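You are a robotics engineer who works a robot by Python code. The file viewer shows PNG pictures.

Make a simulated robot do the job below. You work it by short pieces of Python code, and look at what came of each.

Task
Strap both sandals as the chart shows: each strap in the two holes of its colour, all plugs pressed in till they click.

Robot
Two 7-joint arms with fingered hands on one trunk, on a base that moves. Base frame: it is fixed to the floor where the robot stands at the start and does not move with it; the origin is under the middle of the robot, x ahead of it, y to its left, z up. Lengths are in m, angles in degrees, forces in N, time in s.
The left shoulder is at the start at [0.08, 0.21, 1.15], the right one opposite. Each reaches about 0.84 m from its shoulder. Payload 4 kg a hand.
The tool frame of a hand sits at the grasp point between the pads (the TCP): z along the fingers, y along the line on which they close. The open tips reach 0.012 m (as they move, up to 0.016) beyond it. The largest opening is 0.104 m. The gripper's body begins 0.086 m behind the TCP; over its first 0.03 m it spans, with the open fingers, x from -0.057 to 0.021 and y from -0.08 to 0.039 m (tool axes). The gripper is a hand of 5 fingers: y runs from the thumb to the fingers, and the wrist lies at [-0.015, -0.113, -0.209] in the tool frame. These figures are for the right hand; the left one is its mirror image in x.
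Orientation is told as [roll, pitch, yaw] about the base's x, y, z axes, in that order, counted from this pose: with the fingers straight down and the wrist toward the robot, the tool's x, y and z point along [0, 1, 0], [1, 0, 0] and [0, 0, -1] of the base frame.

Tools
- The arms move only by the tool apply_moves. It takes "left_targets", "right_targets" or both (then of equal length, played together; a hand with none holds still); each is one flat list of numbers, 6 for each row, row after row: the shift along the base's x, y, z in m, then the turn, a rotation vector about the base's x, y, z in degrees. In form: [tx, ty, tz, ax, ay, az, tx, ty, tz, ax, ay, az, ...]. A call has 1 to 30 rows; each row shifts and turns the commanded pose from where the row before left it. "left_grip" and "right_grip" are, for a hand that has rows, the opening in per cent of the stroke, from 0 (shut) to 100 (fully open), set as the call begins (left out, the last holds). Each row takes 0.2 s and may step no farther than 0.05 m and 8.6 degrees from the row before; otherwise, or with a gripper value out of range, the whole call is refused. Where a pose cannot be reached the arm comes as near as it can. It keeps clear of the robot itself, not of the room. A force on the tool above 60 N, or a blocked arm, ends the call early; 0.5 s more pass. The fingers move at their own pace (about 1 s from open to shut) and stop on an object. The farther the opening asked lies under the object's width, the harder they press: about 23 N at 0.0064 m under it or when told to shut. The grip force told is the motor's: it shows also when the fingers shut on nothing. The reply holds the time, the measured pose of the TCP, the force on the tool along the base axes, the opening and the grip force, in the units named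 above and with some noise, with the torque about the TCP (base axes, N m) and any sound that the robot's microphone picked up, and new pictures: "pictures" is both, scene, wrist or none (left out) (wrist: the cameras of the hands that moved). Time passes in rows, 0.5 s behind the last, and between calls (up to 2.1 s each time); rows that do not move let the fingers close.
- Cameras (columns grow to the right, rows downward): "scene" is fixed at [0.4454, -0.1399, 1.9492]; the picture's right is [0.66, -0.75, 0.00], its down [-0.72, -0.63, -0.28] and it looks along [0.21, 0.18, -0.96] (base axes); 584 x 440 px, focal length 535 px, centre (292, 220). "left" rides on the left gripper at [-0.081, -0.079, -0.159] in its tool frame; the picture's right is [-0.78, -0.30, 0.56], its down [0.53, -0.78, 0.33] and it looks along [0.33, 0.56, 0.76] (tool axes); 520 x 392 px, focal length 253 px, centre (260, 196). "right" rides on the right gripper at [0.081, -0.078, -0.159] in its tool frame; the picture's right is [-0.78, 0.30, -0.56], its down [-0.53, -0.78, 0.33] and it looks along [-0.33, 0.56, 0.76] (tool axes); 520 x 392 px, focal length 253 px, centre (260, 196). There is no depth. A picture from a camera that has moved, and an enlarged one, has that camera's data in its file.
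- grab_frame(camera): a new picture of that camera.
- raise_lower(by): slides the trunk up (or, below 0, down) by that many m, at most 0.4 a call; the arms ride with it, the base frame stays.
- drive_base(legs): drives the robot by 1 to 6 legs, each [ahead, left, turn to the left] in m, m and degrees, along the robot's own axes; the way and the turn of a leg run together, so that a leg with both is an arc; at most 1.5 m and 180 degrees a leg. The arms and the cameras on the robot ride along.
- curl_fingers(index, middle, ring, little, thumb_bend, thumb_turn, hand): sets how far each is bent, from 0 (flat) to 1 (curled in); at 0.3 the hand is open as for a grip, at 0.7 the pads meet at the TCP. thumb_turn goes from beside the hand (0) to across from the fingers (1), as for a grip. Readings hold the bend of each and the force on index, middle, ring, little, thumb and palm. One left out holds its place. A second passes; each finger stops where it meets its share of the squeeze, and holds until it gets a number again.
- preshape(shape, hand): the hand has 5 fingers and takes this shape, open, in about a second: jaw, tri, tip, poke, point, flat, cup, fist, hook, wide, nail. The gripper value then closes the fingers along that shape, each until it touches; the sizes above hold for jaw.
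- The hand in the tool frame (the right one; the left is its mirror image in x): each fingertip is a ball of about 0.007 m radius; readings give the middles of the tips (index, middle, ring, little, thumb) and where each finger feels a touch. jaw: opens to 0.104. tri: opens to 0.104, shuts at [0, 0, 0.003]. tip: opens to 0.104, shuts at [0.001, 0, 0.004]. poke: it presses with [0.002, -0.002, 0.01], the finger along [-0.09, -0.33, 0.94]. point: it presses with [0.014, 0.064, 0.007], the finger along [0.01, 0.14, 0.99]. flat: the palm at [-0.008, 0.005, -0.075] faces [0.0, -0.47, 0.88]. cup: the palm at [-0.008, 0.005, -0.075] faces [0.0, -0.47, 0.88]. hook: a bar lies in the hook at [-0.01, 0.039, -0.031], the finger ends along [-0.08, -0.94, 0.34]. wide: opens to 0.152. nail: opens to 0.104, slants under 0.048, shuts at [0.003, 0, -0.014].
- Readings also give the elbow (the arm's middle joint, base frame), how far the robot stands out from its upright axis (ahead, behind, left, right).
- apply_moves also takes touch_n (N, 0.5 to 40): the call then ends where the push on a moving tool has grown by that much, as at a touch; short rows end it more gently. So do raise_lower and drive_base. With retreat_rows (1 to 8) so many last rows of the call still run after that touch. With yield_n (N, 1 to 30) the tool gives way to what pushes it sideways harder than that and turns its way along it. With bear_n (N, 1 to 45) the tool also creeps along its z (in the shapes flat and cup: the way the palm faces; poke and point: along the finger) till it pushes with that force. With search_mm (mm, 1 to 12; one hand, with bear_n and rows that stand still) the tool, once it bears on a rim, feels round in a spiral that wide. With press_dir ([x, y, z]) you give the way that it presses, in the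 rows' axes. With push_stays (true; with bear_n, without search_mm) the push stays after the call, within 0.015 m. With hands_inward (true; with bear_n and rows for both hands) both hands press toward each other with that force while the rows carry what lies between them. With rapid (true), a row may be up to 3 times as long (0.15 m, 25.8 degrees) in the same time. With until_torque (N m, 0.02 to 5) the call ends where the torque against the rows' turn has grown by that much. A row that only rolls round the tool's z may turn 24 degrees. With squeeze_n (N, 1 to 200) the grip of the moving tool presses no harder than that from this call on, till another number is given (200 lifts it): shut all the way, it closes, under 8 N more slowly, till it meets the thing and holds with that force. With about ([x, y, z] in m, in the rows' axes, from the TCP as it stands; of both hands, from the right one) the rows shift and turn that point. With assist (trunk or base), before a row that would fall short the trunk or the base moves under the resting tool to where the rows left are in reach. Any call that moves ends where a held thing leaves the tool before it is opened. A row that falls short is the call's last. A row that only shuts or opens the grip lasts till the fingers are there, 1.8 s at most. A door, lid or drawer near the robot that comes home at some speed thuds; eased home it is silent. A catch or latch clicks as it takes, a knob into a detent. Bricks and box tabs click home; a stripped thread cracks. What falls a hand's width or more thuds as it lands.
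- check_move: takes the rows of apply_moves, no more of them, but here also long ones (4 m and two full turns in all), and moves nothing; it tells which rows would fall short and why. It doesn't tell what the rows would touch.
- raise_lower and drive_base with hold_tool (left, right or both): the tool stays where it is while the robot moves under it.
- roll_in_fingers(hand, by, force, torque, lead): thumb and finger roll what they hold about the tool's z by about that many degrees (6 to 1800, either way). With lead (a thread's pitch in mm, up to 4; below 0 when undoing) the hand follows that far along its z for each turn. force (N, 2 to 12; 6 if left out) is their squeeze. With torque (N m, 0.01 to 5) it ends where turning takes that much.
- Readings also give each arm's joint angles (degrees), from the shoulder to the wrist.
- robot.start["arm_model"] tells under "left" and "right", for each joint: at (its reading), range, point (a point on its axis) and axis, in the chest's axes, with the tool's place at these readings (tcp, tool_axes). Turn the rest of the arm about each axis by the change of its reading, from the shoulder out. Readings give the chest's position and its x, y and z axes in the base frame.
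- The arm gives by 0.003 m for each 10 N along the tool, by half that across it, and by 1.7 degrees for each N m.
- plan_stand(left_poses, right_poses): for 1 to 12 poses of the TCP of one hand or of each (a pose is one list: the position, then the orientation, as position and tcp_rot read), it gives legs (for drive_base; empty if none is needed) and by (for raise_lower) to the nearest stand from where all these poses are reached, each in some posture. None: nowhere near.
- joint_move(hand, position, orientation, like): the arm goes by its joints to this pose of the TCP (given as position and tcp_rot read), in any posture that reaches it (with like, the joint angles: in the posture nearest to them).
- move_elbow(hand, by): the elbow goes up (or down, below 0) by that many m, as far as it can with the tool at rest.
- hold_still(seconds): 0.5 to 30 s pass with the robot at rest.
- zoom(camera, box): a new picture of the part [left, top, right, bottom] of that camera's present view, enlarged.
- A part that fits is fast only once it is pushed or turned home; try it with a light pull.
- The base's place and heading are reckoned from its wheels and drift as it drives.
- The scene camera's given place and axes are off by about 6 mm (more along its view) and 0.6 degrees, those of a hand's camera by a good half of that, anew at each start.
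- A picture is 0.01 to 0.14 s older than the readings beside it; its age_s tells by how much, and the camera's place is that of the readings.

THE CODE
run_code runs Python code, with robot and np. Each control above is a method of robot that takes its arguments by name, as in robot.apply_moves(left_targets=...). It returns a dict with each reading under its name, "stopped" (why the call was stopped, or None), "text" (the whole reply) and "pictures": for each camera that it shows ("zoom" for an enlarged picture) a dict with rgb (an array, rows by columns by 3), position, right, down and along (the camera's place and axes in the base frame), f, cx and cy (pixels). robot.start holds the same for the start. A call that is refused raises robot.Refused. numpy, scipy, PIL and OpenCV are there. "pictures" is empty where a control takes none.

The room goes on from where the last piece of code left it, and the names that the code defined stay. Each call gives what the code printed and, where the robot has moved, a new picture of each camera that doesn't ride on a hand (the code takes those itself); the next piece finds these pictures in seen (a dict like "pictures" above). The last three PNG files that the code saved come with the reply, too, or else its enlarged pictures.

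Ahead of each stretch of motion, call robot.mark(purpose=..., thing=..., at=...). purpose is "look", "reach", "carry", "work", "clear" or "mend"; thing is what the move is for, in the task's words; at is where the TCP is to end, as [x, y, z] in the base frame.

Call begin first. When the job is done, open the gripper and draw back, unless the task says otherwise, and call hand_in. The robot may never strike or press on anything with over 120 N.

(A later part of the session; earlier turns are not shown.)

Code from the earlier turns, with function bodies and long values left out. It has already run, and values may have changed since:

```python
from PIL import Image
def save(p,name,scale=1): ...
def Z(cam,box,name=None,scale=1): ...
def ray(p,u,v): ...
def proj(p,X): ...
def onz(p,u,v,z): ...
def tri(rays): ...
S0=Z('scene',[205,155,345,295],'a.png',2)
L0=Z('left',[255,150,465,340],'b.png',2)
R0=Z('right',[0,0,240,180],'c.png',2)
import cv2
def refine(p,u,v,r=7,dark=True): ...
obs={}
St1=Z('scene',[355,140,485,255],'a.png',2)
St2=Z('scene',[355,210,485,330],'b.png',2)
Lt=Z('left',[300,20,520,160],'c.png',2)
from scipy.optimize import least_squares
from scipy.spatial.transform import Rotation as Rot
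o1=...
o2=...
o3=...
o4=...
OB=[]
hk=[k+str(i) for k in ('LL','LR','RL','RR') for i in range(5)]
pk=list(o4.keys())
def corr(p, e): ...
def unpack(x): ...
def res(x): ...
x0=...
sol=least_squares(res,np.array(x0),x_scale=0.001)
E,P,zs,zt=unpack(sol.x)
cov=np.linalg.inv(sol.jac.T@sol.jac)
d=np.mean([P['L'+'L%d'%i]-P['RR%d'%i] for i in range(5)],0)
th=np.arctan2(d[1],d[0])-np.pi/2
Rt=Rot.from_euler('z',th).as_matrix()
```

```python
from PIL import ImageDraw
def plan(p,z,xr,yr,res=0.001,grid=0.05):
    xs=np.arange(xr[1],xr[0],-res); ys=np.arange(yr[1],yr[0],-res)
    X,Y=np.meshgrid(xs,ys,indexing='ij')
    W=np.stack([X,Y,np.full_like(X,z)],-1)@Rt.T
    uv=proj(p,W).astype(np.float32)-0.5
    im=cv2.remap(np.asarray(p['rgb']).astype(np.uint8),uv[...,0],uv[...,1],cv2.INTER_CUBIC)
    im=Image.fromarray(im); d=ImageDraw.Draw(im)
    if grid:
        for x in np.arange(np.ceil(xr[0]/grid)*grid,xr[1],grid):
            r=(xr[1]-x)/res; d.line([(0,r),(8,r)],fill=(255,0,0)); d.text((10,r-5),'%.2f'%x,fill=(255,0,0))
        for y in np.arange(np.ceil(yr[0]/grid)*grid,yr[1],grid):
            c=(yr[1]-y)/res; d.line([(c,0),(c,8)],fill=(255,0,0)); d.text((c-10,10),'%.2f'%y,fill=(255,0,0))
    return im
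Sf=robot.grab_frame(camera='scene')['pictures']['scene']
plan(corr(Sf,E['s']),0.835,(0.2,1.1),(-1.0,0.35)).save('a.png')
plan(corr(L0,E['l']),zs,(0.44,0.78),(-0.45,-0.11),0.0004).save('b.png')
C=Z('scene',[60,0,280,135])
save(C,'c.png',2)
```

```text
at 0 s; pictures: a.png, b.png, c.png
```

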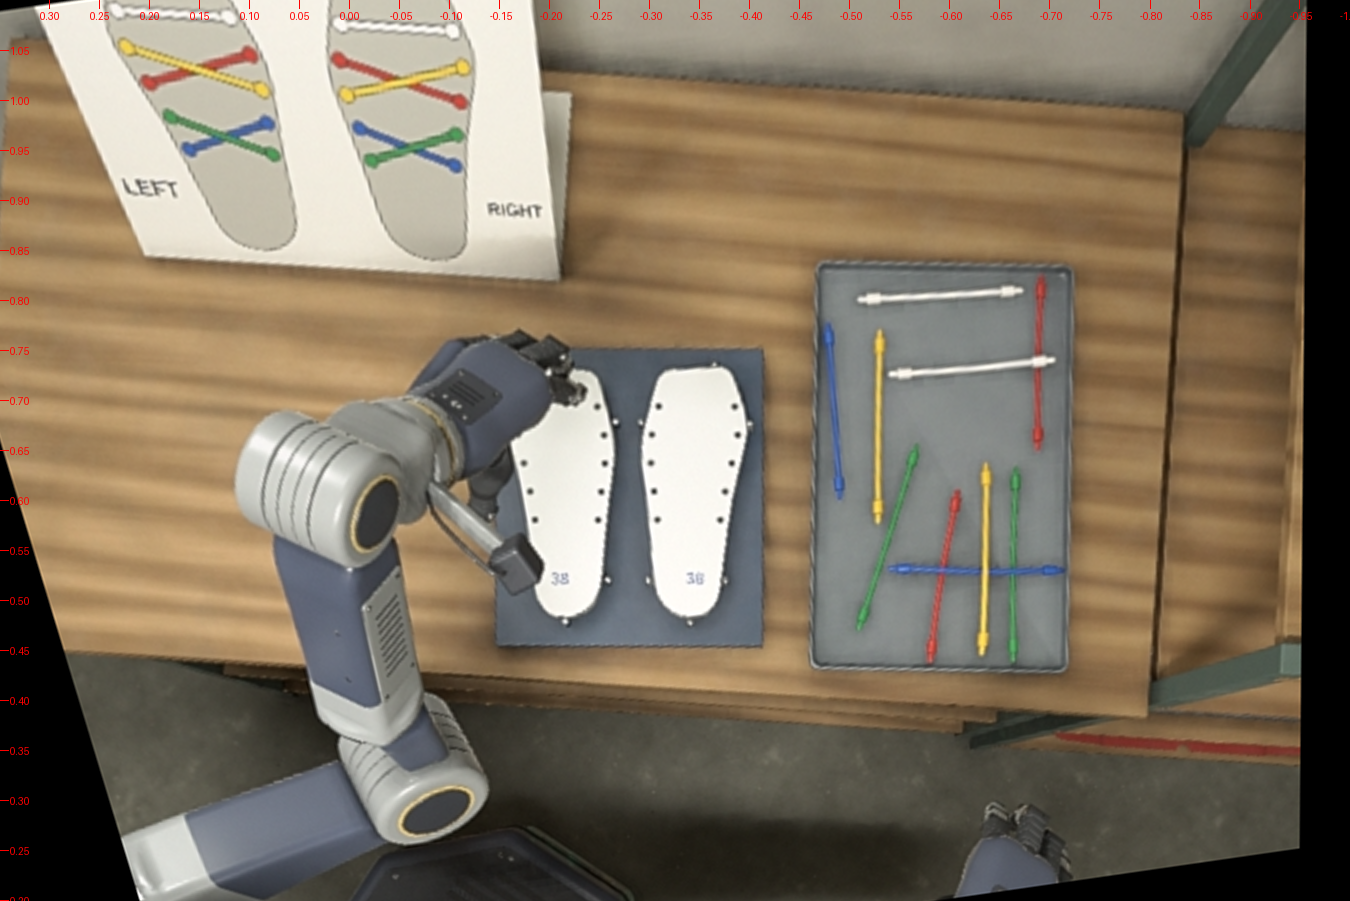

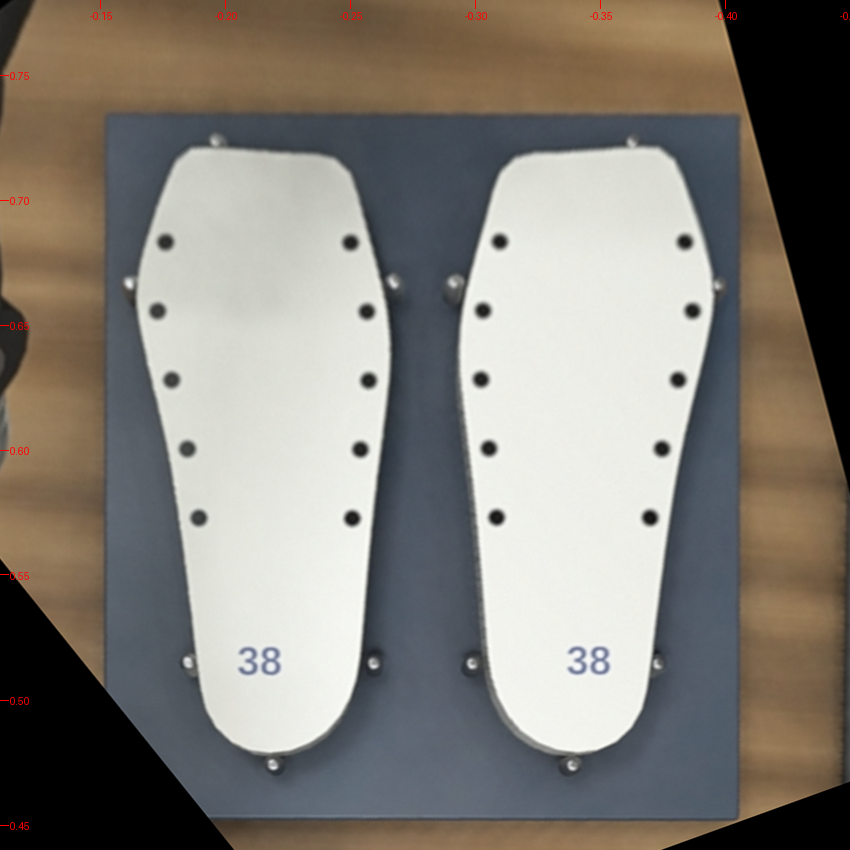

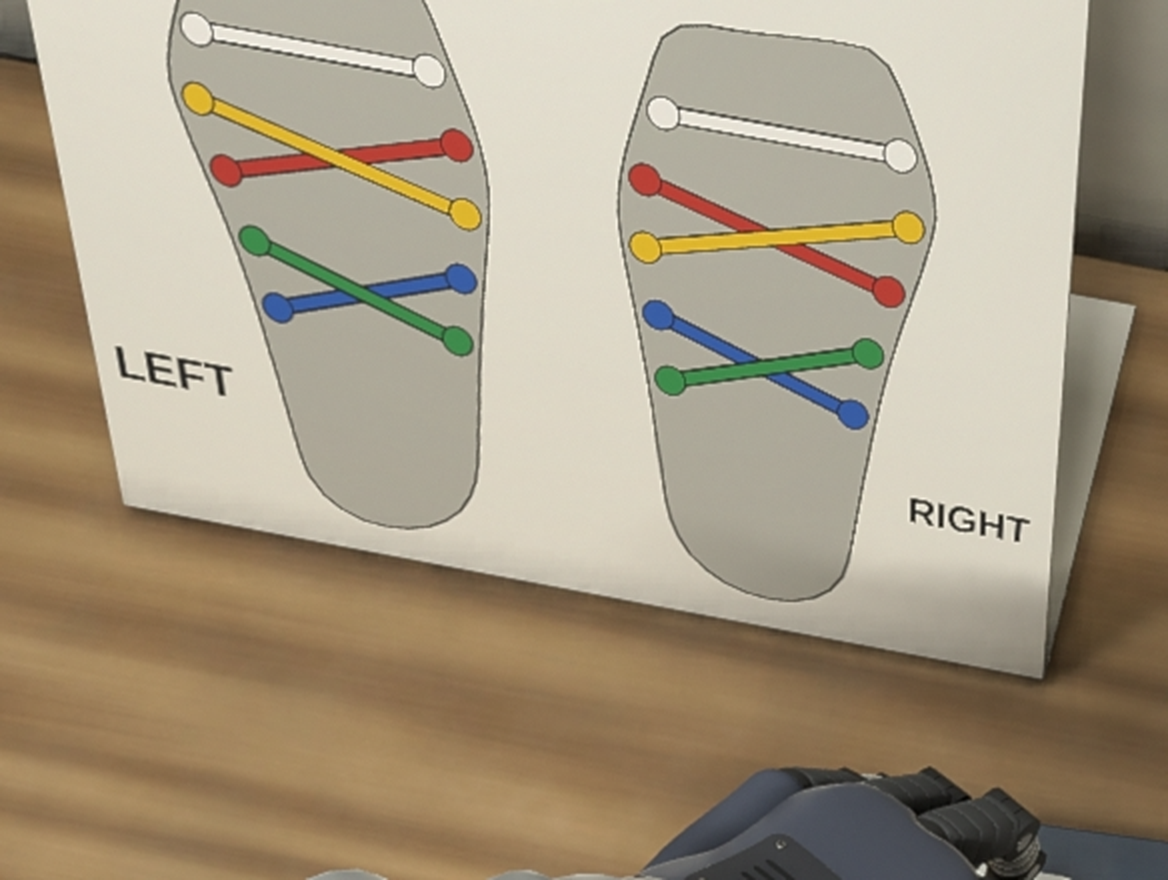

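```python
import time
AM=robot.start['arm_model']
def skew(a): return np.array([[0,-a[2],a[1]],[a[2],0,-a[0]],[-a[1],a[0],0]])
def rod(a,t):
    K=skew(a); return np.eye(3)+np.sin(t)*K+(1-np.cos(t))*K@K
ARM={}
for h in ('left','right'):
    m=AM[h]; A=np.array(m['axis']);A/=np.linalg.norm(A,axis=1)[:,None]
    T=np.array(m['tool_axes']).T; U,_,Vt=np.linalg.svd(T)
    ARM[h]=dict(q0=np.radians(m['at']),rng=np.radians(m['range']),P=np.array(m['point']),A=A,tcp=np.array(m['tcp']),T=U@Vt)
def fk(h,q):
    a=ARM[h];R=np.eye(3);t=np.zeros(3);pts=[];axs=[]
    for i in range(7):
        p=R@a['P'][i]+t; ax=R@a['A'][i]; pts.append(p);axs.append(ax)
        Ri=rod(ax,q[i]-a['q0'][i]); R=Ri@R; t=Ri@(t-p)+p
    return R@a['tcp']+t,R@a['T'],np.array(pts),np.array(axs)
def ik(h,p,R,q,iters=60):
    a=ARM[h];q=q.copy();mid=a['rng'].mean(1);half=(a['rng'][:,1]-a['rng'][:,0])/2
    for it in range(iters):
        x,Rx,pts,axs=fk(h,q)
        e=np.r_[p-x,0.3*Rot.from_matrix(R@Rx.T).as_rotvec()]
        J=np.vstack([np.cross(axs,x-pts).T,0.3*axs.T])
        Jp=J.T@np.linalg.inv(J@J.T+1e-4*np.eye(6))
        u=(q-mid)/half
        g=-(u**5)*0.3*(1 if it<iters-8 else 0)
        dq=Jp@e+(np.eye(7)-Jp@J)@g
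        n=np.abs(dq).max()
        if n>0.3:dq*=0.3/n
        q=np.clip(q+dq,a['rng'][:,0],a['rng'][:,1])
    x,Rx,pts,axs=fk(h,q)
    err=np.linalg.norm(np.r_[p-x,0.3*Rot.from_matrix(R@Rx.T).as_rotvec()])
    return q,err,np.degrees(np.minimum(q-a['rng'][:,0],a['rng'][:,1]-q)).min(),pts
R00=np.array([[0,1,0],[1,0,0],[0,0,-1.]]).T
def ori(h,yaw,lean):
    # lean>0: toward the little-finger side, lean<0: toward the camera side
    s=1 if h=='right' else -1
    return Rot.from_euler('z',yaw,degrees=True).as_matrix()@Rot.from_euler('x',s*lean,degrees=True).as_matrix()@R00
print(ori('right',0,36).round(2))
Rf=robot.grab_frame(camera='right')['pictures']['right']
Sc=corr(Sf,E['s']);Rc=corr(Rf,E['r'])
# post foot at table level
print(Rt.T@onz(Sc,512,350,0.835),Rt.T@onz(Rc,266,187,0.835))
foot=onz(Sc,512,350,0.835)
o,d=ray(Rc,357,127)
X,e=tri([(o,d),(foot,np.array([0,0,1.]))]);print('post top',Rt.T@X,e)
print('base front',Rt.T@onz(Sc,190,372,0.25))
Z('scene',[440,200,584,440],'a.png',1.5); Z('right',[230,0,520,260],'b.png',2)
```

```text
[[ 0.    1.    0.  ]
 [ 0.81  0.    0.59]
 [ 0.59  0.   -0.81]]
[ 0.40379316 -0.80513268  0.835     ] [ 0.39739959 -0.79862231  0.835     ]
post top [ 0.40438957 -0.8048258   1.08727786] [np.float64(0.0006707335169737305), np.float64(0.0006707335169737555)]
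base front [ 0.25619104 -0.05788049  0.25      ]
at 0 s; pictures: a.png, b.png
```

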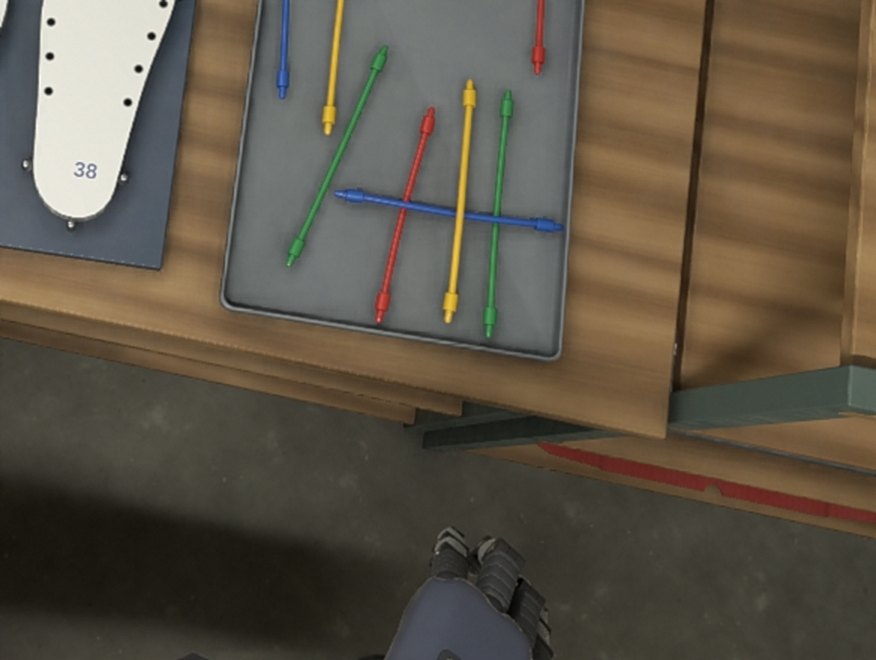

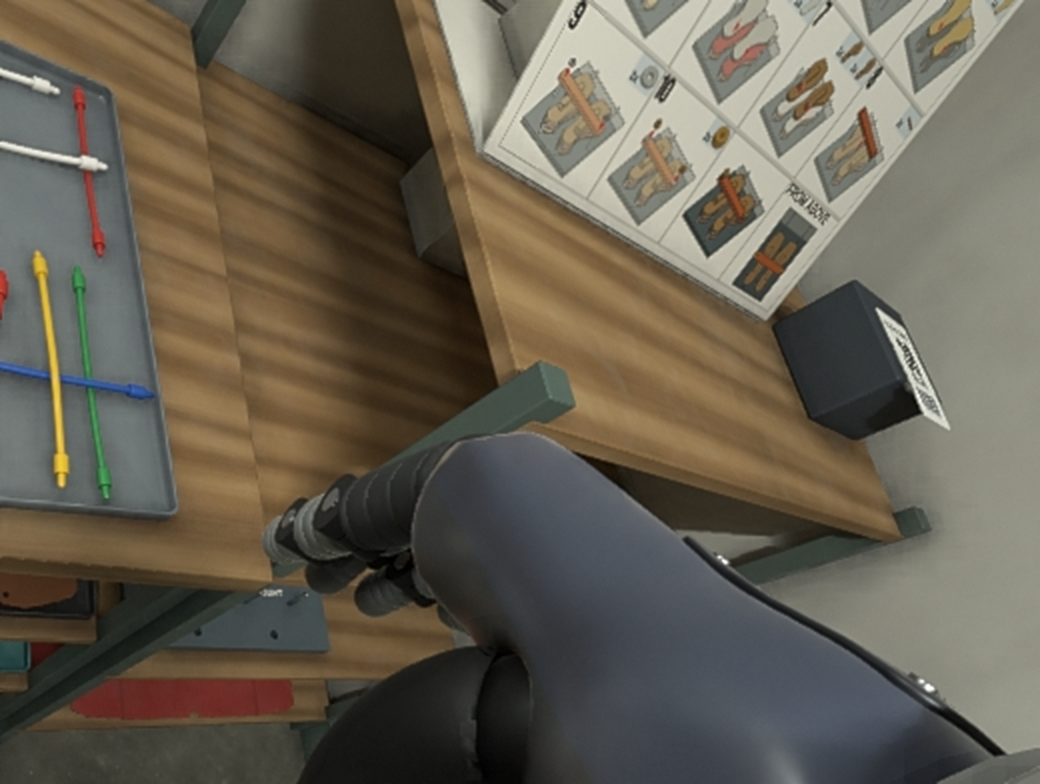

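```python
PT={k:Rt.T@v for k,v in P.items()}
def pick_yaw(h,k):
    o=k[:2]+('b' if k[2]=='a' else 'a'); a=PT[k]-PT[o]; ang=np.degrees(np.arctan2(a[1],a[0]))
    y=ang-90 if h=='left' else ang+90
    return (y+180)%360-180
def poses_for():
    L=[]
    for k in ['W1a','W2a','B2a','R1a','B1a','Y1a','G1a','R2a','Y2a','G2a']:
        L.append(('pick '+k,'left',PT[k],ori('left',pick_yaw('left',k),-52)))
    for k in ['LL0','LL4','RL0','RL4']: L.append(('ins '+k,'left',PT[k]+(0,0,.01),ori('left',0,38)))
    for k in ['LR0','LR4','RR0','RR4']:
        L.append(('ins '+k,'right',PT[k]+(0,0,.01),ori('right',0,30)))
        L.append(('B '+k,'right',PT[k]+(0,-0.035,.06),ori('right',0,-55)))
    for k in ['W1b','W2b','B2b','B1a','Y1a','G1a']:
        L.append(('pick '+k,'right',PT[k],ori('right',pick_yaw('right',k),-52)))
    for k in ['LL0','LL4','RL0','RL4']: L.append(('B '+k,'left',PT[k]+(0,0.035,.06),ori('left',0,-55)))
    return L
PL=poses_for()
def evalstand(bx,by,hd,cz,L,verbose=False):
    Rb=Rot.from_euler('z',hd,degrees=True).as_matrix(); c=np.array([bx,by,cz]); out=[]
    for n,h,p,R in L:
        q,err,m,pts=ik(h,Rb.T@(p-c),Rb.T@R,ARM[h]['q0'],40)
        out.append(m if err<0.001 else -err*1000)
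        if verbose: print(n,h,'err %.4f margin %.0f'%(err,m),np.degrees(q).round(0),'elbow',(Rb@pts[3]+c).round(2),'wrist',(Rb@pts[5]+c).round(2))
    return np.array(out)
print([n+h[0] for n,h,_,_ in PL])
for by in (-0.3,-0.38,-0.46):
    for hd in (-12,0,12):
        for cz in (1.15,1.3):
            print(by,hd,cz,evalstand(0.08,by,hd,cz,PL).round(0).astype(int).tolist())
```

```text
['pick W1al', 'pick W2al', 'pick B2al', 'pick R1al', 'pick B1al', 'pick Y1al', 'pick G1al', 'pick R2al', 'pick Y2al', 'pick G2al', 'ins LL0l', 'ins LL4l', 'ins RL0l', 'ins RL4l', 'ins LR0r', 'B LR0r', 'ins LR4r', 'B LR4r', 'ins RR0r', 'B RR0r', 'ins RR4r', 'B RR4r', 'pick W1br', 'pick W2br', 'pick B2br', 'pick B1ar', 'pick Y1ar', 'pick G1ar', 'B LL0l', 'B LL4l', 'B RL0l', 'B RL4l']
-0.3 -12 1.15 [-549, -529, -303, -275, 55, 47, 67, 65, 52, 43, 23, 22, 37, 33, 59, -119, 48, 5, 55, 18, 46, 6, 5, 49, 35, 45, 48, 55, 35, 25, 29, 24]
-0.3 -12 1.3 [-642, -613, -428, -195, 25, 9, 41, 41, 19, -37, 45, 41, 60, 52, 40, -308, 71, 20, 49, 19, 66, 13, -234, 14, 54, 1, 7, 52, 42, 28, 33, 24]
-0.3 0 1.15 [-625, -597, -391, -459, 37, 26, 53, 54, 36, 24, 29, 24, 42, 37, 53, 16, 43, 4, 50, 10, 39, 7, 36, 47, 24, 52, 52, 39, 35, 27, 28, 23]
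-0.3 0 1.3 [-704, -677, -489, -513, -156, -268, 20, 22, -146, -226, 50, 51, 58, 51, 56, -171, 63, 9, 63, 25, 57, 10, -128, 37, 26, 17, 19, 35, 43, 31, 9, 26]
-0.3 12 1.15 [-697, -651, -452, -544, 8, -65, 36, 39, 12, -30, 36, 27, 48, 40, 48, 5, 36, 4, 44, 4, 30, 7, 50, 46, 16, 50, 45, 42, 36, 28, 12, 23]
-0.3 12 1.3 [-755, -671, -540, -360, -330, -382, -69, -19, -162, -380, 45, 51, 42, 50, 69, 22, 54, 0, 62, 19, 49, 11, 21, 51, 13, 22, 22, 31, 29, 34, -148, 28]
-0.38 -12 1.15 [-435, -399, 13, -34, 68, 62, 60, 62, 67, 65, 16, 12, 28, 26, 49, -331, 49, 3, 57, 20, 48, 5, -54, 44, 25, 47, 53, 54, 38, 27, 32, 25]
-0.38 -12 1.3 [-494, -510, -250, -214, 42, 35, 49, 60, 47, 40, 37, 37, 51, 52, 26, -380, 62, -230, 46, -203, 70, 15, -347, 11, 45, 9, 17, 58, 50, 37, 38, 26]
-0.38 0 1.15 [-506, -485, -153, -307, 53, 46, 64, 64, 59, 53, 23, 16, 34, 28, 56, -206, 44, 3, 52, 11, 42, 5, 33, 38, 31, 63, 66, 43, 39, 29, 32, 26]
-0.38 0 1.3 [-621, -583, -341, -291, 21, 6, 42, 47, 31, 20, 43, 38, 55, 55, 46, -347, 68, -79, 60, 18, 60, 6, -110, 37, 33, 25, 28, 34, 50, 39, 38, 29]
-0.38 12 1.15 [-611, -556, -273, -304, 34, 25, 54, 59, 45, 38, 30, 20, 40, 31, 50, 14, 39, 1, 46, 4, 33, 5, 42, 36, 17, 55, 48, 37, 40, 31, 33, 26]
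-0.38 12 1.3 [-678, -642, -403, -359, -164, -235, 22, 32, 4, -116, 40, 41, 46, 55, 61, -220, 62, 9, 69, 18, 51, 1, 18, 52, 17, 31, 32, 40, 43, 41, 12, 32]
-0.46 -12 1.15 [-328, -228, 18, 27, 62, 63, 51, 50, 58, 63, 12, 5, 21, 17, 31, -468, 52, -325, 57, -194, 49, 7, -72, 39, 14, 45, 53, 55, 44, 30, 36, 25]
-0.46 -12 1.3 [-392, -353, 20, -255, 51, 47, 38, 68, 63, 59, 32, 24, 42, 46, -133, -545, 46, -409, 37, -353, 67, -102, -154, -59, 33, 2, 21, 67, 59, 48, 45, 32]
-0.46 0 1.15 [-396, -354, 17, -188, 62, 58, 55, 60, 66, 63, 19, 9, 27, 20, 50, -394, 46, -218, 54, 11, 43, 2, 23, 32, 18, 61, 67, 45, 44, 35, 36, 28]
-0.46 0 1.3 [-466, -485, -92, -403, 35, 29, 38, 62, 51, 46, 39, 29, 47, 44, 27, -445, 59, -338, 53, -170, 67, 14, -125, 30, 38, 31, 38, 50, 58, 49, 45, 35]
-0.46 12 1.15 [-469, -433, 19, -299, 46, 41, 59, 64, 60, 58, 27, 14, 34, 23, 53, -286, 40, 6, 48, 7, 39, 3, 37, 28, 20, 64, 56, 23, 45, 36, 37, 30]
-0.46 12 1.3 [-604, -554, -217, -491, 5, -75, 32, 50, 37, 30, 28, 33, 44, 45, 47, -382, 64, -229, 67, 10, 57, 4, 4, 46, 23, 42, 45, 20, 49, 50, 35, 37]
at 0 s; pictures: none, as the robot has not moved
```

```python
def Rof(rpy):
    return Rot.from_euler('xyz',rpy,degrees=True).as_matrix()@R00
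st=robot.start
pl=np.array(st['left_position']);Rl=Rof(st['left_tcp_rot'])
H=corr(Z('scene',[165,135,295,270]),E['s'])
im=Image.fromarray(H['rgb']).resize((1168,880),Image.LANCZOS);d=ImageDraw.Draw(im)
def dot(d,uv,c,r=3,s=2): d.ellipse([uv[0]*s-r,uv[1]*s-r,uv[0]*s+r,uv[1]*s+r],outline=c)
for f in st['left_fingertips']: dot(d,proj(H,pl+Rl@np.array(f)),(255,0,0))
Lf=robot.grab_frame(camera='left')['pictures']['left']
c=np.array(Lf['position'])
dot(d,proj(H,c),(0,255,0))
for ax,col in ((Lf['right'],(255,0,0)),(Lf['down'],(0,255,0)),(-np.array(Lf['along']),(0,128,255))):
    d.line([tuple(2*proj(H,c)),tuple(2*proj(H,c+0.03*np.array(ax)))],fill=col)
im.save('a.png')
```

```text
at 0 s; pictures: a.png
```

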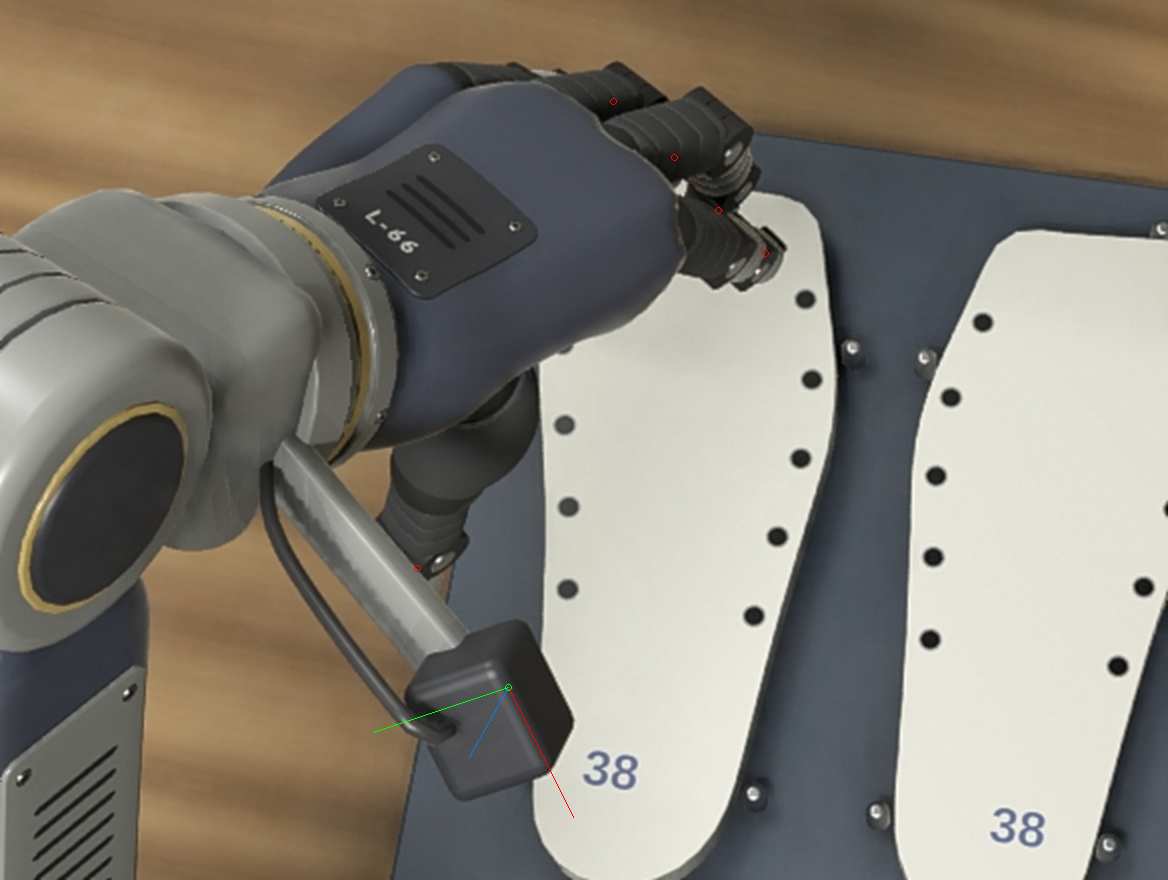

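```python
robot.mark(purpose='reach',thing='white strap',at=[float(x) for x in P['W2b']])
r=robot.preshape(shape='tip',hand='right')
r=robot.preshape(shape='tip',hand='left')
print(r['text'])
p=robot.grab_frame(camera='right')['pictures']['right']; save(p,'a.png',2)
Z('scene',[165,135,295,270],'b.png',2)
```

```text
t: 1.8
left_position: [0.5839, 0.1141, 1.1419]
left_tcp_rot: [0.1, 0.1, 0.0]
left_contact_force: [-0.4, -0.8, -0.4]
left_ft_torque: [0.01, 0.03, -0.02]
left_gripper_width: 0.1036
left_gripper_force: 0.1
left_shape: tip
left_bend: [0.31, 0.9, 0.92, 0.92, 0.3, 0.97]
left_finger forces: [0.0, 0.0, 0.0, 0.0, 0.0, 0.1]
left_fingertips: [[0.0003, 0.0583, 0.0024], [0.0091, -0.004, -0.0419], [0.0253, -0.0079, -0.0499], [0.0355, -0.0088, -0.0558], [0.0009, -0.0593, 0.0017]]
left_joint angles: [-27.1, 81.6, 22.2, 77.1, -34.7, -113.3, -10.5]
left_elbow: [0.3375, 0.0681, 1.0909]
right_position: [0.5013, -0.3277, 1.1142]
right_tcp_rot: [0.1, 0.2, 0.0]
right_contact_force: [0.6, 0.4, -0.2]
right_ft_torque: [-0.03, 0.04, -0.01]
right_gripper_width: 0.1043
right_gripper_force: 0.0
right_shape: tip
right_bend: [0.3, 0.93, 0.95, 0.96, 0.3, 0.97]
right_finger forces: [0.0, 0.0, 0.1, 0.0, 0.0, 0.1]
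right_fingertips: [[0.0004, 0.0579, 0.0022], [-0.0086, -0.0045, -0.0466], [-0.025, -0.0063, -0.0548], [-0.0363, -0.0089, -0.0617], [-0.0005, -0.06, 0.0019]]
right_joint angles: [47.1, 76.4, -28.8, 94.9, 52.3, -115.5, 15.3]
right_elbow: [0.2696, -0.4275, 1.0643]
trunk travel left (down, up): [-0.525, 0.315]
robot x, y, heading: [0.001, 0.0005, 0.1]
stands out: [0.651, 0.27, 0.296, 0.5]
chest position: [0.0032, -0.0018, 1.1495]
chest axes: [[1.0, 0.0, -0.003], [0.0, 1.0, 0.0012], [0.003, -0.0012, 1.0]]
at 2 s; pictures: scene, a.png, b.png
```

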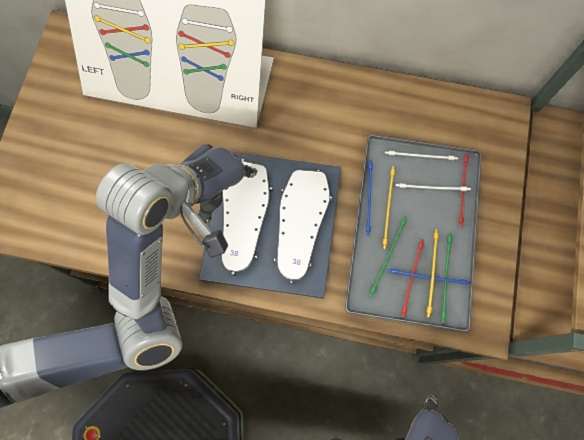

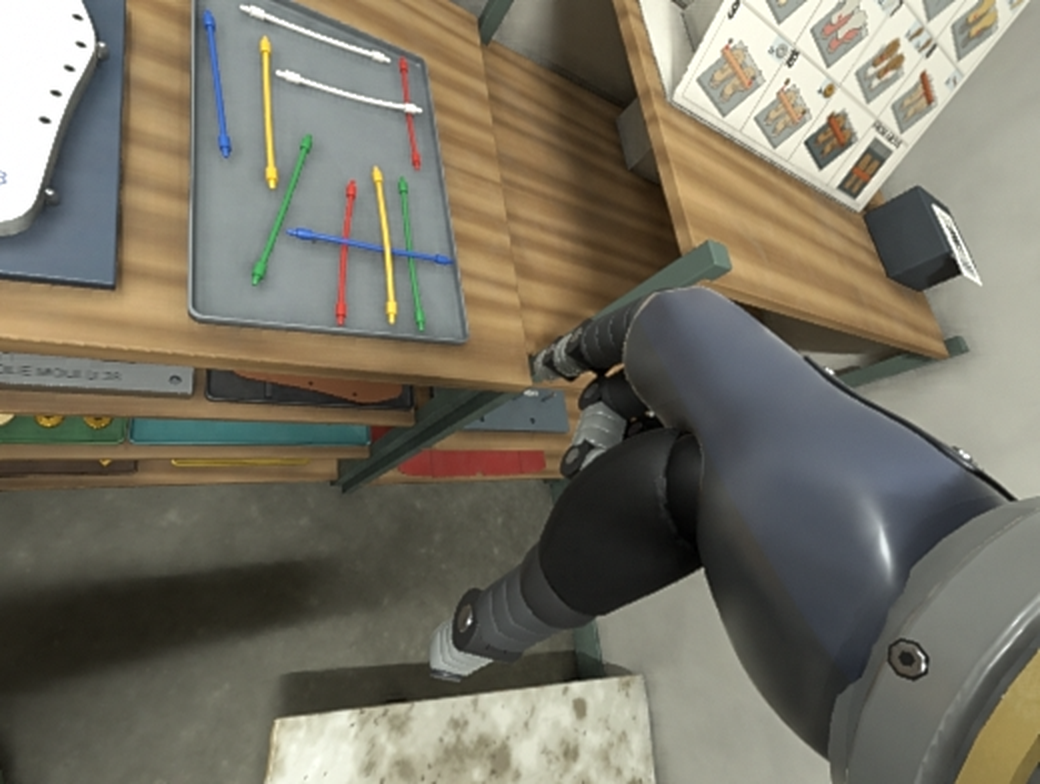

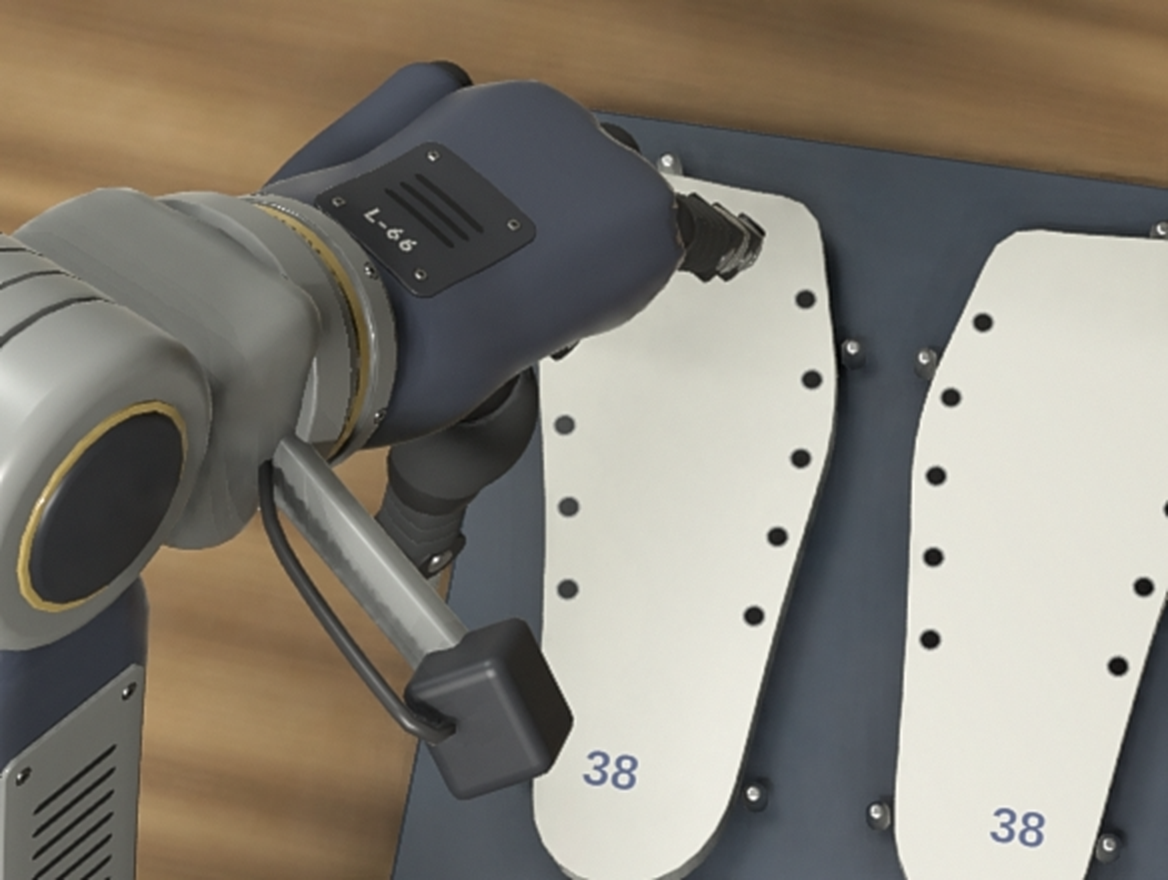

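```python
def ph1():
    L=[]
    for k in ['R1a','Y2a','G2a']: L.append(('pick '+k,'left',PT[k],ori('left',pick_yaw('left',k),-54)))
    for k in ['W2b','B2b']: L.append(('pick '+k,'right',PT[k],ori('right',pick_yaw('right',k),-54)))
    for k in ['RL0','RL4']: L.append(('ins '+k,'left',PT[k]+(0,0,.01),ori('left',0,36)))
    for k in ['RR0','RR4']: L.append(('ins '+k,'right',PT[k]+(0,0,.01),ori('right',0,36)))
    for k in ['RR1','RR3']: L.append(('B '+k,'right',PT[k]+(0.01,-0.03,.06),ori('right',15,-50)))
    for k in ['RL0','RL3']: L.append(('B '+k,'left',PT[k]+(0,0.035,.06),ori('left',0,-50)))
    return L
L1=ph1();print([n for n,_,_,_ in L1])
for bx,by,hd in ((0.10,-0.38,-10),(0.10,-0.42,-5),(0.10,-0.42,-10),(0.09,-0.38,-18),(0.10,-0.46,-4),(0.09,-0.42,-15)):
    for cz in (1.1,1.17):
        print(bx,by,hd,cz,evalstand(bx,by,hd,cz,L1).round(0).astype(int).tolist())
evalstand(0.10,-0.42,-10,1.15,L1,True)
```

```text
['pick R1a', 'pick Y2a', 'pick G2a', 'pick W2b', 'pick B2b', 'ins RL0', 'ins RL4', 'ins RR0', 'ins RR4', 'B RR1', 'B RR3', 'B RL0', 'B RL3']
0.1 -0.38 -10 1.1 [6, 63, 62, 34, 17, 20, 14, 52, 44, 15, 11, 32, 29]
0.1 -0.38 -10 1.17 [-19, 64, 62, 42, 31, 31, 31, 61, 48, 18, 11, 32, 26]
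0.1 -0.42 -5 1.1 [13, 62, 62, 29, 13, 19, 11, 51, 42, 13, 10, 33, 29]
0.1 -0.42 -5 1.17 [-91, 64, 62, 36, 27, 29, 27, 60, 47, 16, 10, 34, 27]
0.1 -0.42 -10 1.1 [27, 59, 62, 31, 10, 16, 10, 54, 44, 16, 11, 33, 29]
0.1 -0.42 -10 1.17 [13, 66, 64, 38, 25, 27, 27, 62, 51, 20, 12, 34, 26]
0.09 -0.38 -18 1.1 [26, 61, 62, 41, 14, 17, 11, 57, 48, 22, 14, 33, 30]
0.09 -0.38 -18 1.17 [11, 68, 67, 39, 27, 28, 28, 59, 56, 26, 17, 33, 26]
0.1 -0.46 -4 1.1 [28, 57, 61, 25, 4, 16, 7, 52, 42, 14, 9, 34, 30]
0.1 -0.46 -4 1.17 [14, 64, 63, 32, 20, 26, 22, 61, 50, 17, 10, 36, 28]
0.09 -0.42 -15 1.1 [34, 56, 61, 36, 7, 14, 8, 57, 47, 21, 13, 33, 30]
0.09 -0.42 -15 1.17 [22, 63, 67, 41, 23, 25, 26, 60, 56, 25, 16, 34, 26]
pick R1a left err 0.0000 margin 18 [-28.  62.  -1.  20.  14. -22. -81.] elbow [ 0.41 -0.38  0.99] wrist [ 0.65 -0.57  0.98]
pick Y2a left err 0.0000 margin 64 [-41.  24.   2.  83.  -7. -46. -60.] elbow [ 0.28 -0.31  0.87] wrist [ 0.46 -0.52  0.98]
pick G2a left err 0.0000 margin 64 [-43.  28.   0.  78. -11. -45. -54.] elbow [ 0.29 -0.32  0.88] wrist [ 0.46 -0.55  0.98]
pick W2b right err 0.0000 margin 36 [  6.  58. -71.  56.  -8. -79.  22.] elbow [ 0.38 -0.73  0.99] wrist [ 0.61 -0.53  0.98]
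pick B2b right err 0.0000 margin 21 [ 24.  17. -65. 103. -45. -94.   3.] elbow [ 0.2  -0.7   0.86] wrist [ 0.42 -0.53  0.98]
ins RL0 left err 0.0000 margin 24 [-23.  37.  58.  94.  12. -91. -11.] elbow [ 0.35 -0.33  0.91] wrist [ 0.57 -0.17  1.03]
ins RL4 left err 0.0000 margin 22 [-33.  12.  60. 117.  29. -93.   3.] elbow [ 0.24 -0.28  0.86] wrist [ 0.46 -0.17  1.03]
ins RR0 right err 0.0000 margin 60 [  2.  48. -49.  72.  37. -55.  48.] elbow [ 0.35 -0.7   0.94] wrist [ 0.57 -0.52  1.03]
ins RR4 right err 0.0000 margin 50 [ 10.  35. -58.  97.  24. -65.  60.] elbow [ 0.29 -0.71  0.9 ] wrist [ 0.46 -0.5   1.03]
B RR1 right err 0.0000 margin 18 [-24.  76. -82.  55.  16. -97.  33.] elbow [ 0.43 -0.59  1.08] wrist [ 0.52 -0.3   1.07]
B RR3 right err 0.0000 margin 11 [ -24.   81.  -94.   65.   28. -104.   44.] elbow [ 0.43 -0.59  1.11] wrist [ 0.46 -0.29  1.07]
B RL0 left err 0.0000 margin 33 [-40.  40.  32.  84. -71. -82. -13.] elbow [ 0.32 -0.37  0.91] wrist [ 0.57 -0.43  1.07]
B RL3 left err 0.0000 margin 27 [-55.  31.  38. 102. -73. -88. -16.] elbow [ 0.26 -0.36  0.88] wrist [ 0.49 -0.42  1.07]
at 2 s; pictures: none, as the robot has not moved
```

```python
for i in range(5):
    g=robot.grab_frame(camera='left'); p=g['pictures']['left']; print(p['position'],p['along'],p['age_s'],[k for k in g if k not in('pictures','text')][:6])
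print(g['text'])
for z in (0.2,0.3):
    print([onz(Sc,u,v,z)[:2].round(3).tolist() for u,v in ((75,428),(124,371),(200,378),(243,412))])
Z('scene',[60,340,260,440],'a.png',1.5)
```

```text
[0.5052 0.0335 1.3   ] [ 0.5553  0.3347 -0.7613] 0.025 ['stopped', 'taken']
[0.5052 0.0335 1.3   ] [ 0.5553  0.3347 -0.7613] 0.025 ['stopped', 'taken']
[0.5052 0.0335 1.3   ] [ 0.5553  0.3347 -0.7613] 0.025 ['stopped', 'taken']
[0.5052 0.0335 1.3   ] [ 0.5553  0.3347 -0.7613] 0.025 ['stopped', 'taken']
[0.5052 0.0335 1.3   ] [ 0.5553  0.3347 -0.7613] 0.025 ['stopped', 'taken']
taken
[[-0.113, 0.247], [0.103, 0.258], [0.248, 0.065], [0.264, -0.106]]
[[-0.082, 0.224], [0.122, 0.235], [0.259, 0.053], [0.275, -0.108]]
at 2 s; pictures: a.png
```

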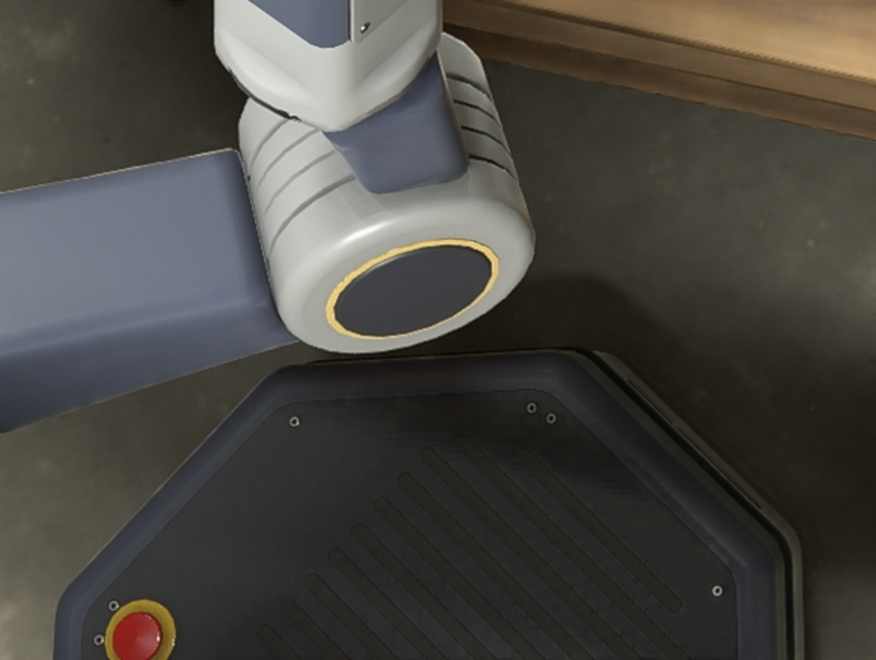

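```python
from scipy.spatial.transform import Slerp
CMD={'left':[np.array([0.585,0.1136,1.1415]),Rof([0.1,0.1,0])],'right':[np.array([0.5014,-0.3279,1.1142]),Rof([0.05,0.2,0])]}
LAST={'r':r}
def ang(Ra,Rb): return np.degrees(Rot.from_matrix(Rb@Ra.T).magnitude())
def dense(p0,R0_,wps,v,w,blend=0.35):
    ps=[p0]+[np.array(a,float) for a,b in wps]; Rs=[R0_]+[b for a,b in wps]
    c=[0]
    for i in range(len(wps)): c.append(c[-1]+max(np.linalg.norm(ps[i+1]-ps[i])/v,ang(Rs[i],Rs[i+1])/w,1e-3))
    c=np.array(c); s=np.linspace(0,c[-1],401)
    Pp=np.stack([np.interp(s,c,[p[j] for p in ps]) for j in range(3)],1)
    Q=Slerp(c,Rot.from_matrix(Rs))(s).as_quat()
    for i in range(1,len(Q)):
        if Q[i]@Q[i-1]<0: Q[i]*=-1
    if len(wps)>1:
        k=int(400*min(blend*np.diff(c).min()*2,1.5)/c[-1])
        if k>1:
            def sm(A):
                B=np.vstack([2*A[0]-A[k:0:-1],A,2*A[-1]-A[-2:-k-2:-1]]); ker=np.hanning(2*k+1); ker/=ker.sum()
                return np.stack([np.convolve(B[:,j],ker,'valid') for j in range(A.shape[1])],1)
            Pp=sm(Pp);Q=sm(Q)
    return c[-1],Pp,Rot.from_quat(Q)
def rows_for(h,D,n,t0=0,t1=1):
    T,Pp,Q=D; u=np.clip((np.linspace(0,1,n+1)-t0)/(t1-t0),0,1)
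    a=min(0.5,2.0/max(n*(t1-t0),1)) 
    g=np.linspace(0,1,201); vel=np.clip(np.minimum(g,1-g)/a,0,1)+0.15; S=np.r_[0,np.cumsum((vel[1:]+vel[:-1]))];S/=S[-1]
    s=np.interp(u,g,S)*400
    pp=np.stack([np.interp(s,np.arange(401),Pp[:,j]) for j in range(3)],1); qq=Slerp(np.arange(401),Q)(np.clip(s,0,400))
    return np.c_[np.diff(pp,axis=0),np.degrees((qq[1:]*qq[:-1].inv()).as_rotvec())]
def mkrows(paths,v=0.045,w=7.8,nmin=1,win={}):
    D={h:dense(CMD[h][0],CMD[h][1],wp,v,w) for h,wp in paths.items()}
    n=max(nmin,int(np.ceil(max(d[0] for d in D.values()))))
    while True:
        RW={h:rows_for(h,D[h],n,*win.get(h,(0,1))) for h in D}
        if all(np.linalg.norm(x[:,:3],axis=1).max()<=min(v*1.08,0.0495) and np.linalg.norm(x[:,3:],axis=1).max()<=min(w*1.08,8.5) for x in RW.values()): return RW
        n+=1
def meas(h,r=None):
    r=r or LAST['r']; return np.array(r[h+'_position']),Rof(r[h+'_tcp_rot'])
def brief(r,hs):
    LAST['r']=r
    print('t',r['t'],'stopped:',r['stopped'],{k:r[k] for k in r if 'sound' in k or 'heard' in k})
    for h in hs:
        p,R=meas(h,r)
        print(' ',h,'T',(Rt.T@p).round(4),'err mm',(1000*Rt.T@(p-CMD[h][0])).round(1),'deg %.1f'%ang(R,CMD[h][1]),'F',(Rt.T@r[h+'_contact_force']).round(1),'w',r[h+'_gripper_width'],'gf',r[h+'_gripper_force'],'elbow',(Rt.T@r[h+'_elbow']).round(2),'q',np.round(r[h+'_joint angles']).astype(int).tolist())
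    known=('t:','left_','right_','trunk','robot x','stands out','chest')
    ex=[l for l in r['text'].split('\n') if not l.startswith(known)]
    if ex: print('  |',' | '.join(ex))
def play(RW,grip={},check=False,**kw):
    n=len(next(iter(RW.values())))
    if check:
        c=robot.check_move(**{h+'_targets':[float(x) for x in RW[h][:30].ravel()] for h in RW}); print(n,'rows:',c['text']); return c
    for i in range(0,n,30):
        a={h+'_targets':[float(x) for x in RW[h][i:i+30].ravel()] for h in RW}
        for h,g in grip.items(): a[h+'_grip']=float(g)
        r=robot.apply_moves(**a,**kw)
        for h in RW:
            for row in RW[h][i:i+30]:
                CMD[h][0]=CMD[h][0]+row[:3]; CMD[h][1]=Rot.from_rotvec(np.radians(row[3:])).as_matrix()@CMD[h][1]
        brief(r,RW.keys())
        if r['stopped']: break
    return r
def go(paths,grip={},v=0.045,w=7.8,nmin=1,win={},check=False,**kw):
    return play(mkrows(paths,v,w,nmin,win),grip,check,**kw)
Rz=lambda a:Rot.from_euler('z',a,degrees=True).as_matrix()
pre={'right':[(np.array([0.63,-0.31,1.0]),Rz(3)@ori('right',pick_yaw('right','W2b'),-54))],
     'left':[(np.array([0.52,0.24,1.04]),Rz(3)@ori('left',0,36))]}
go(pre,check=True)
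```

```text
9 rows: every row is in reach
left fingertips at the last pose, as now bent (base frame): [[0.576, 0.242, 1.038], [0.512, 0.273, 1.069], [0.507, 0.29, 1.066], [0.506, 0.302, 1.064], [0.459, 0.237, 1.039]]
right fingertips at the last pose, as now bent (base frame): [[0.687, -0.304, 1.001], [0.621, -0.277, 1.037], [0.619, -0.281, 1.054], [0.617, -0.282, 1.068], [0.57, -0.319, 1.0]]
at 2 s; pictures: scene
```

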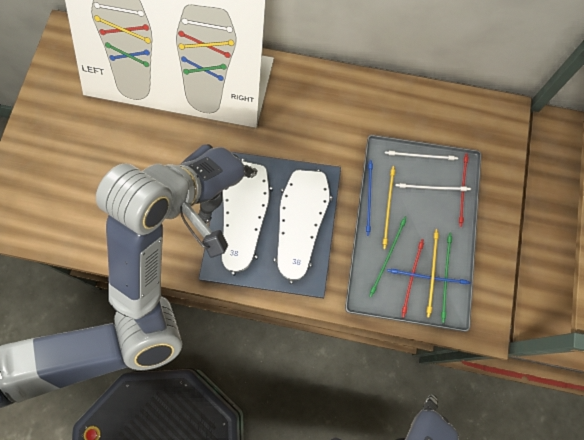

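```python
r=go(pre,grip={'left':26,'right':22})
print(r['text'])
p=robot.grab_frame(camera='right')['pictures']['right']; save(p,'a.png',2);R1p=p
p=robot.grab_frame(camera='left')['pictures']['left']; save(p,'b.png',2);L1p=p
```

```text
t 4.7 stopped: None {}
  right T [ 0.3541 -0.6067  1.0014] err mm [1.6 0.5 1.4] deg 0.2 F [-0.3 -0.1  0.1] w 0.023 gf 0.1 elbow [ 0.04 -0.5   1.08] q [35, 77, -78, 85, 13, -92, 13]
  left T [ 0.5638 -0.0872  1.0409] err mm [-2.1  1.2  0.9] deg 0.3 F [ 0.3  0.1 -0.4] w 0.0246 gf 0.1 elbow [ 0.34 -0.13  1.14] q [-22, 88, 78, 100, -40, -115, -45]
  | left joints allow a turn about the tool's z of: [60.0, -130.0] | right joints allow a turn about the tool's z of: [120.0, -110.0]
t: 4.7
left_position: [0.5176, 0.2399, 1.0409]
left_tcp_rot: [-36.1, 0.1, 2.7]
left_contact_force: [0.2, 0.2, -0.4]
left_ft_torque: [-0.01, -0.03, 0.0]
left_gripper_width: 0.0246
left_gripper_force: 0.1
left_shape: tip
left_bend: [0.59, 0.93, 0.95, 0.96, 0.61, 1.0]
left_finger forces: [0.0, 0.0, 0.0, 0.0, 0.0, 0.0]
left_fingertips: [[0.0, 0.0191, 0.0045], [0.008, -0.0036, -0.0466], [0.0261, -0.0071, -0.0551], [0.0364, -0.0081, -0.0618], [0.0001, -0.0211, 0.0031]]
left_joint angles: [-22.0, 88.4, 78.4, 99.7, -39.5, -114.8, -45.2]
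left_elbow: [0.3534, 0.0793, 1.1407]
right_position: [0.631, -0.3087, 1.0014]
right_tcp_rot: [-54.1, 0.1, 7.5]
right_contact_force: [-0.2, -0.3, 0.1]
right_ft_torque: [-0.04, 0.0, -0.02]
right_gripper_width: 0.023
right_gripper_force: 0.1
right_shape: tip
right_bend: [0.61, 0.93, 0.95, 0.96, 0.62, 1.0]
right_finger forces: [0.0, 0.0, 0.1, 0.1, 0.0, 0.1]
right_fingertips: [[0.0001, 0.0174, 0.0043], [-0.0086, -0.0045, -0.0466], [-0.025, -0.0063, -0.0548], [-0.0363, -0.0087, -0.0623], [-0.0004, -0.0193, 0.0023]]
right_joint angles: [35.1, 76.6, -78.2, 84.8, 13.3, -91.7, 13.1]
right_elbow: [0.3071, -0.3938, 1.0802]
left joints allow a turn about the tool's z of: [60.0, -130.0]
right joints allow a turn about the tool's z of: [120.0, -110.0]
trunk travel left (down, up): [-0.525, 0.315]
robot x, y, heading: [0.001, 0.0005, 0.1]
stands out: [0.671, 0.27, 0.426, 0.468]
chest position: [0.0032, 0.0006, 1.1543]
chest axes: [[1.0, 0.0, -0.0032], [0.0, 1.0, 0.0004], [0.0032, -0.0004, 1.0]]
at 5 s; pictures: scene, a.png, b.png
```

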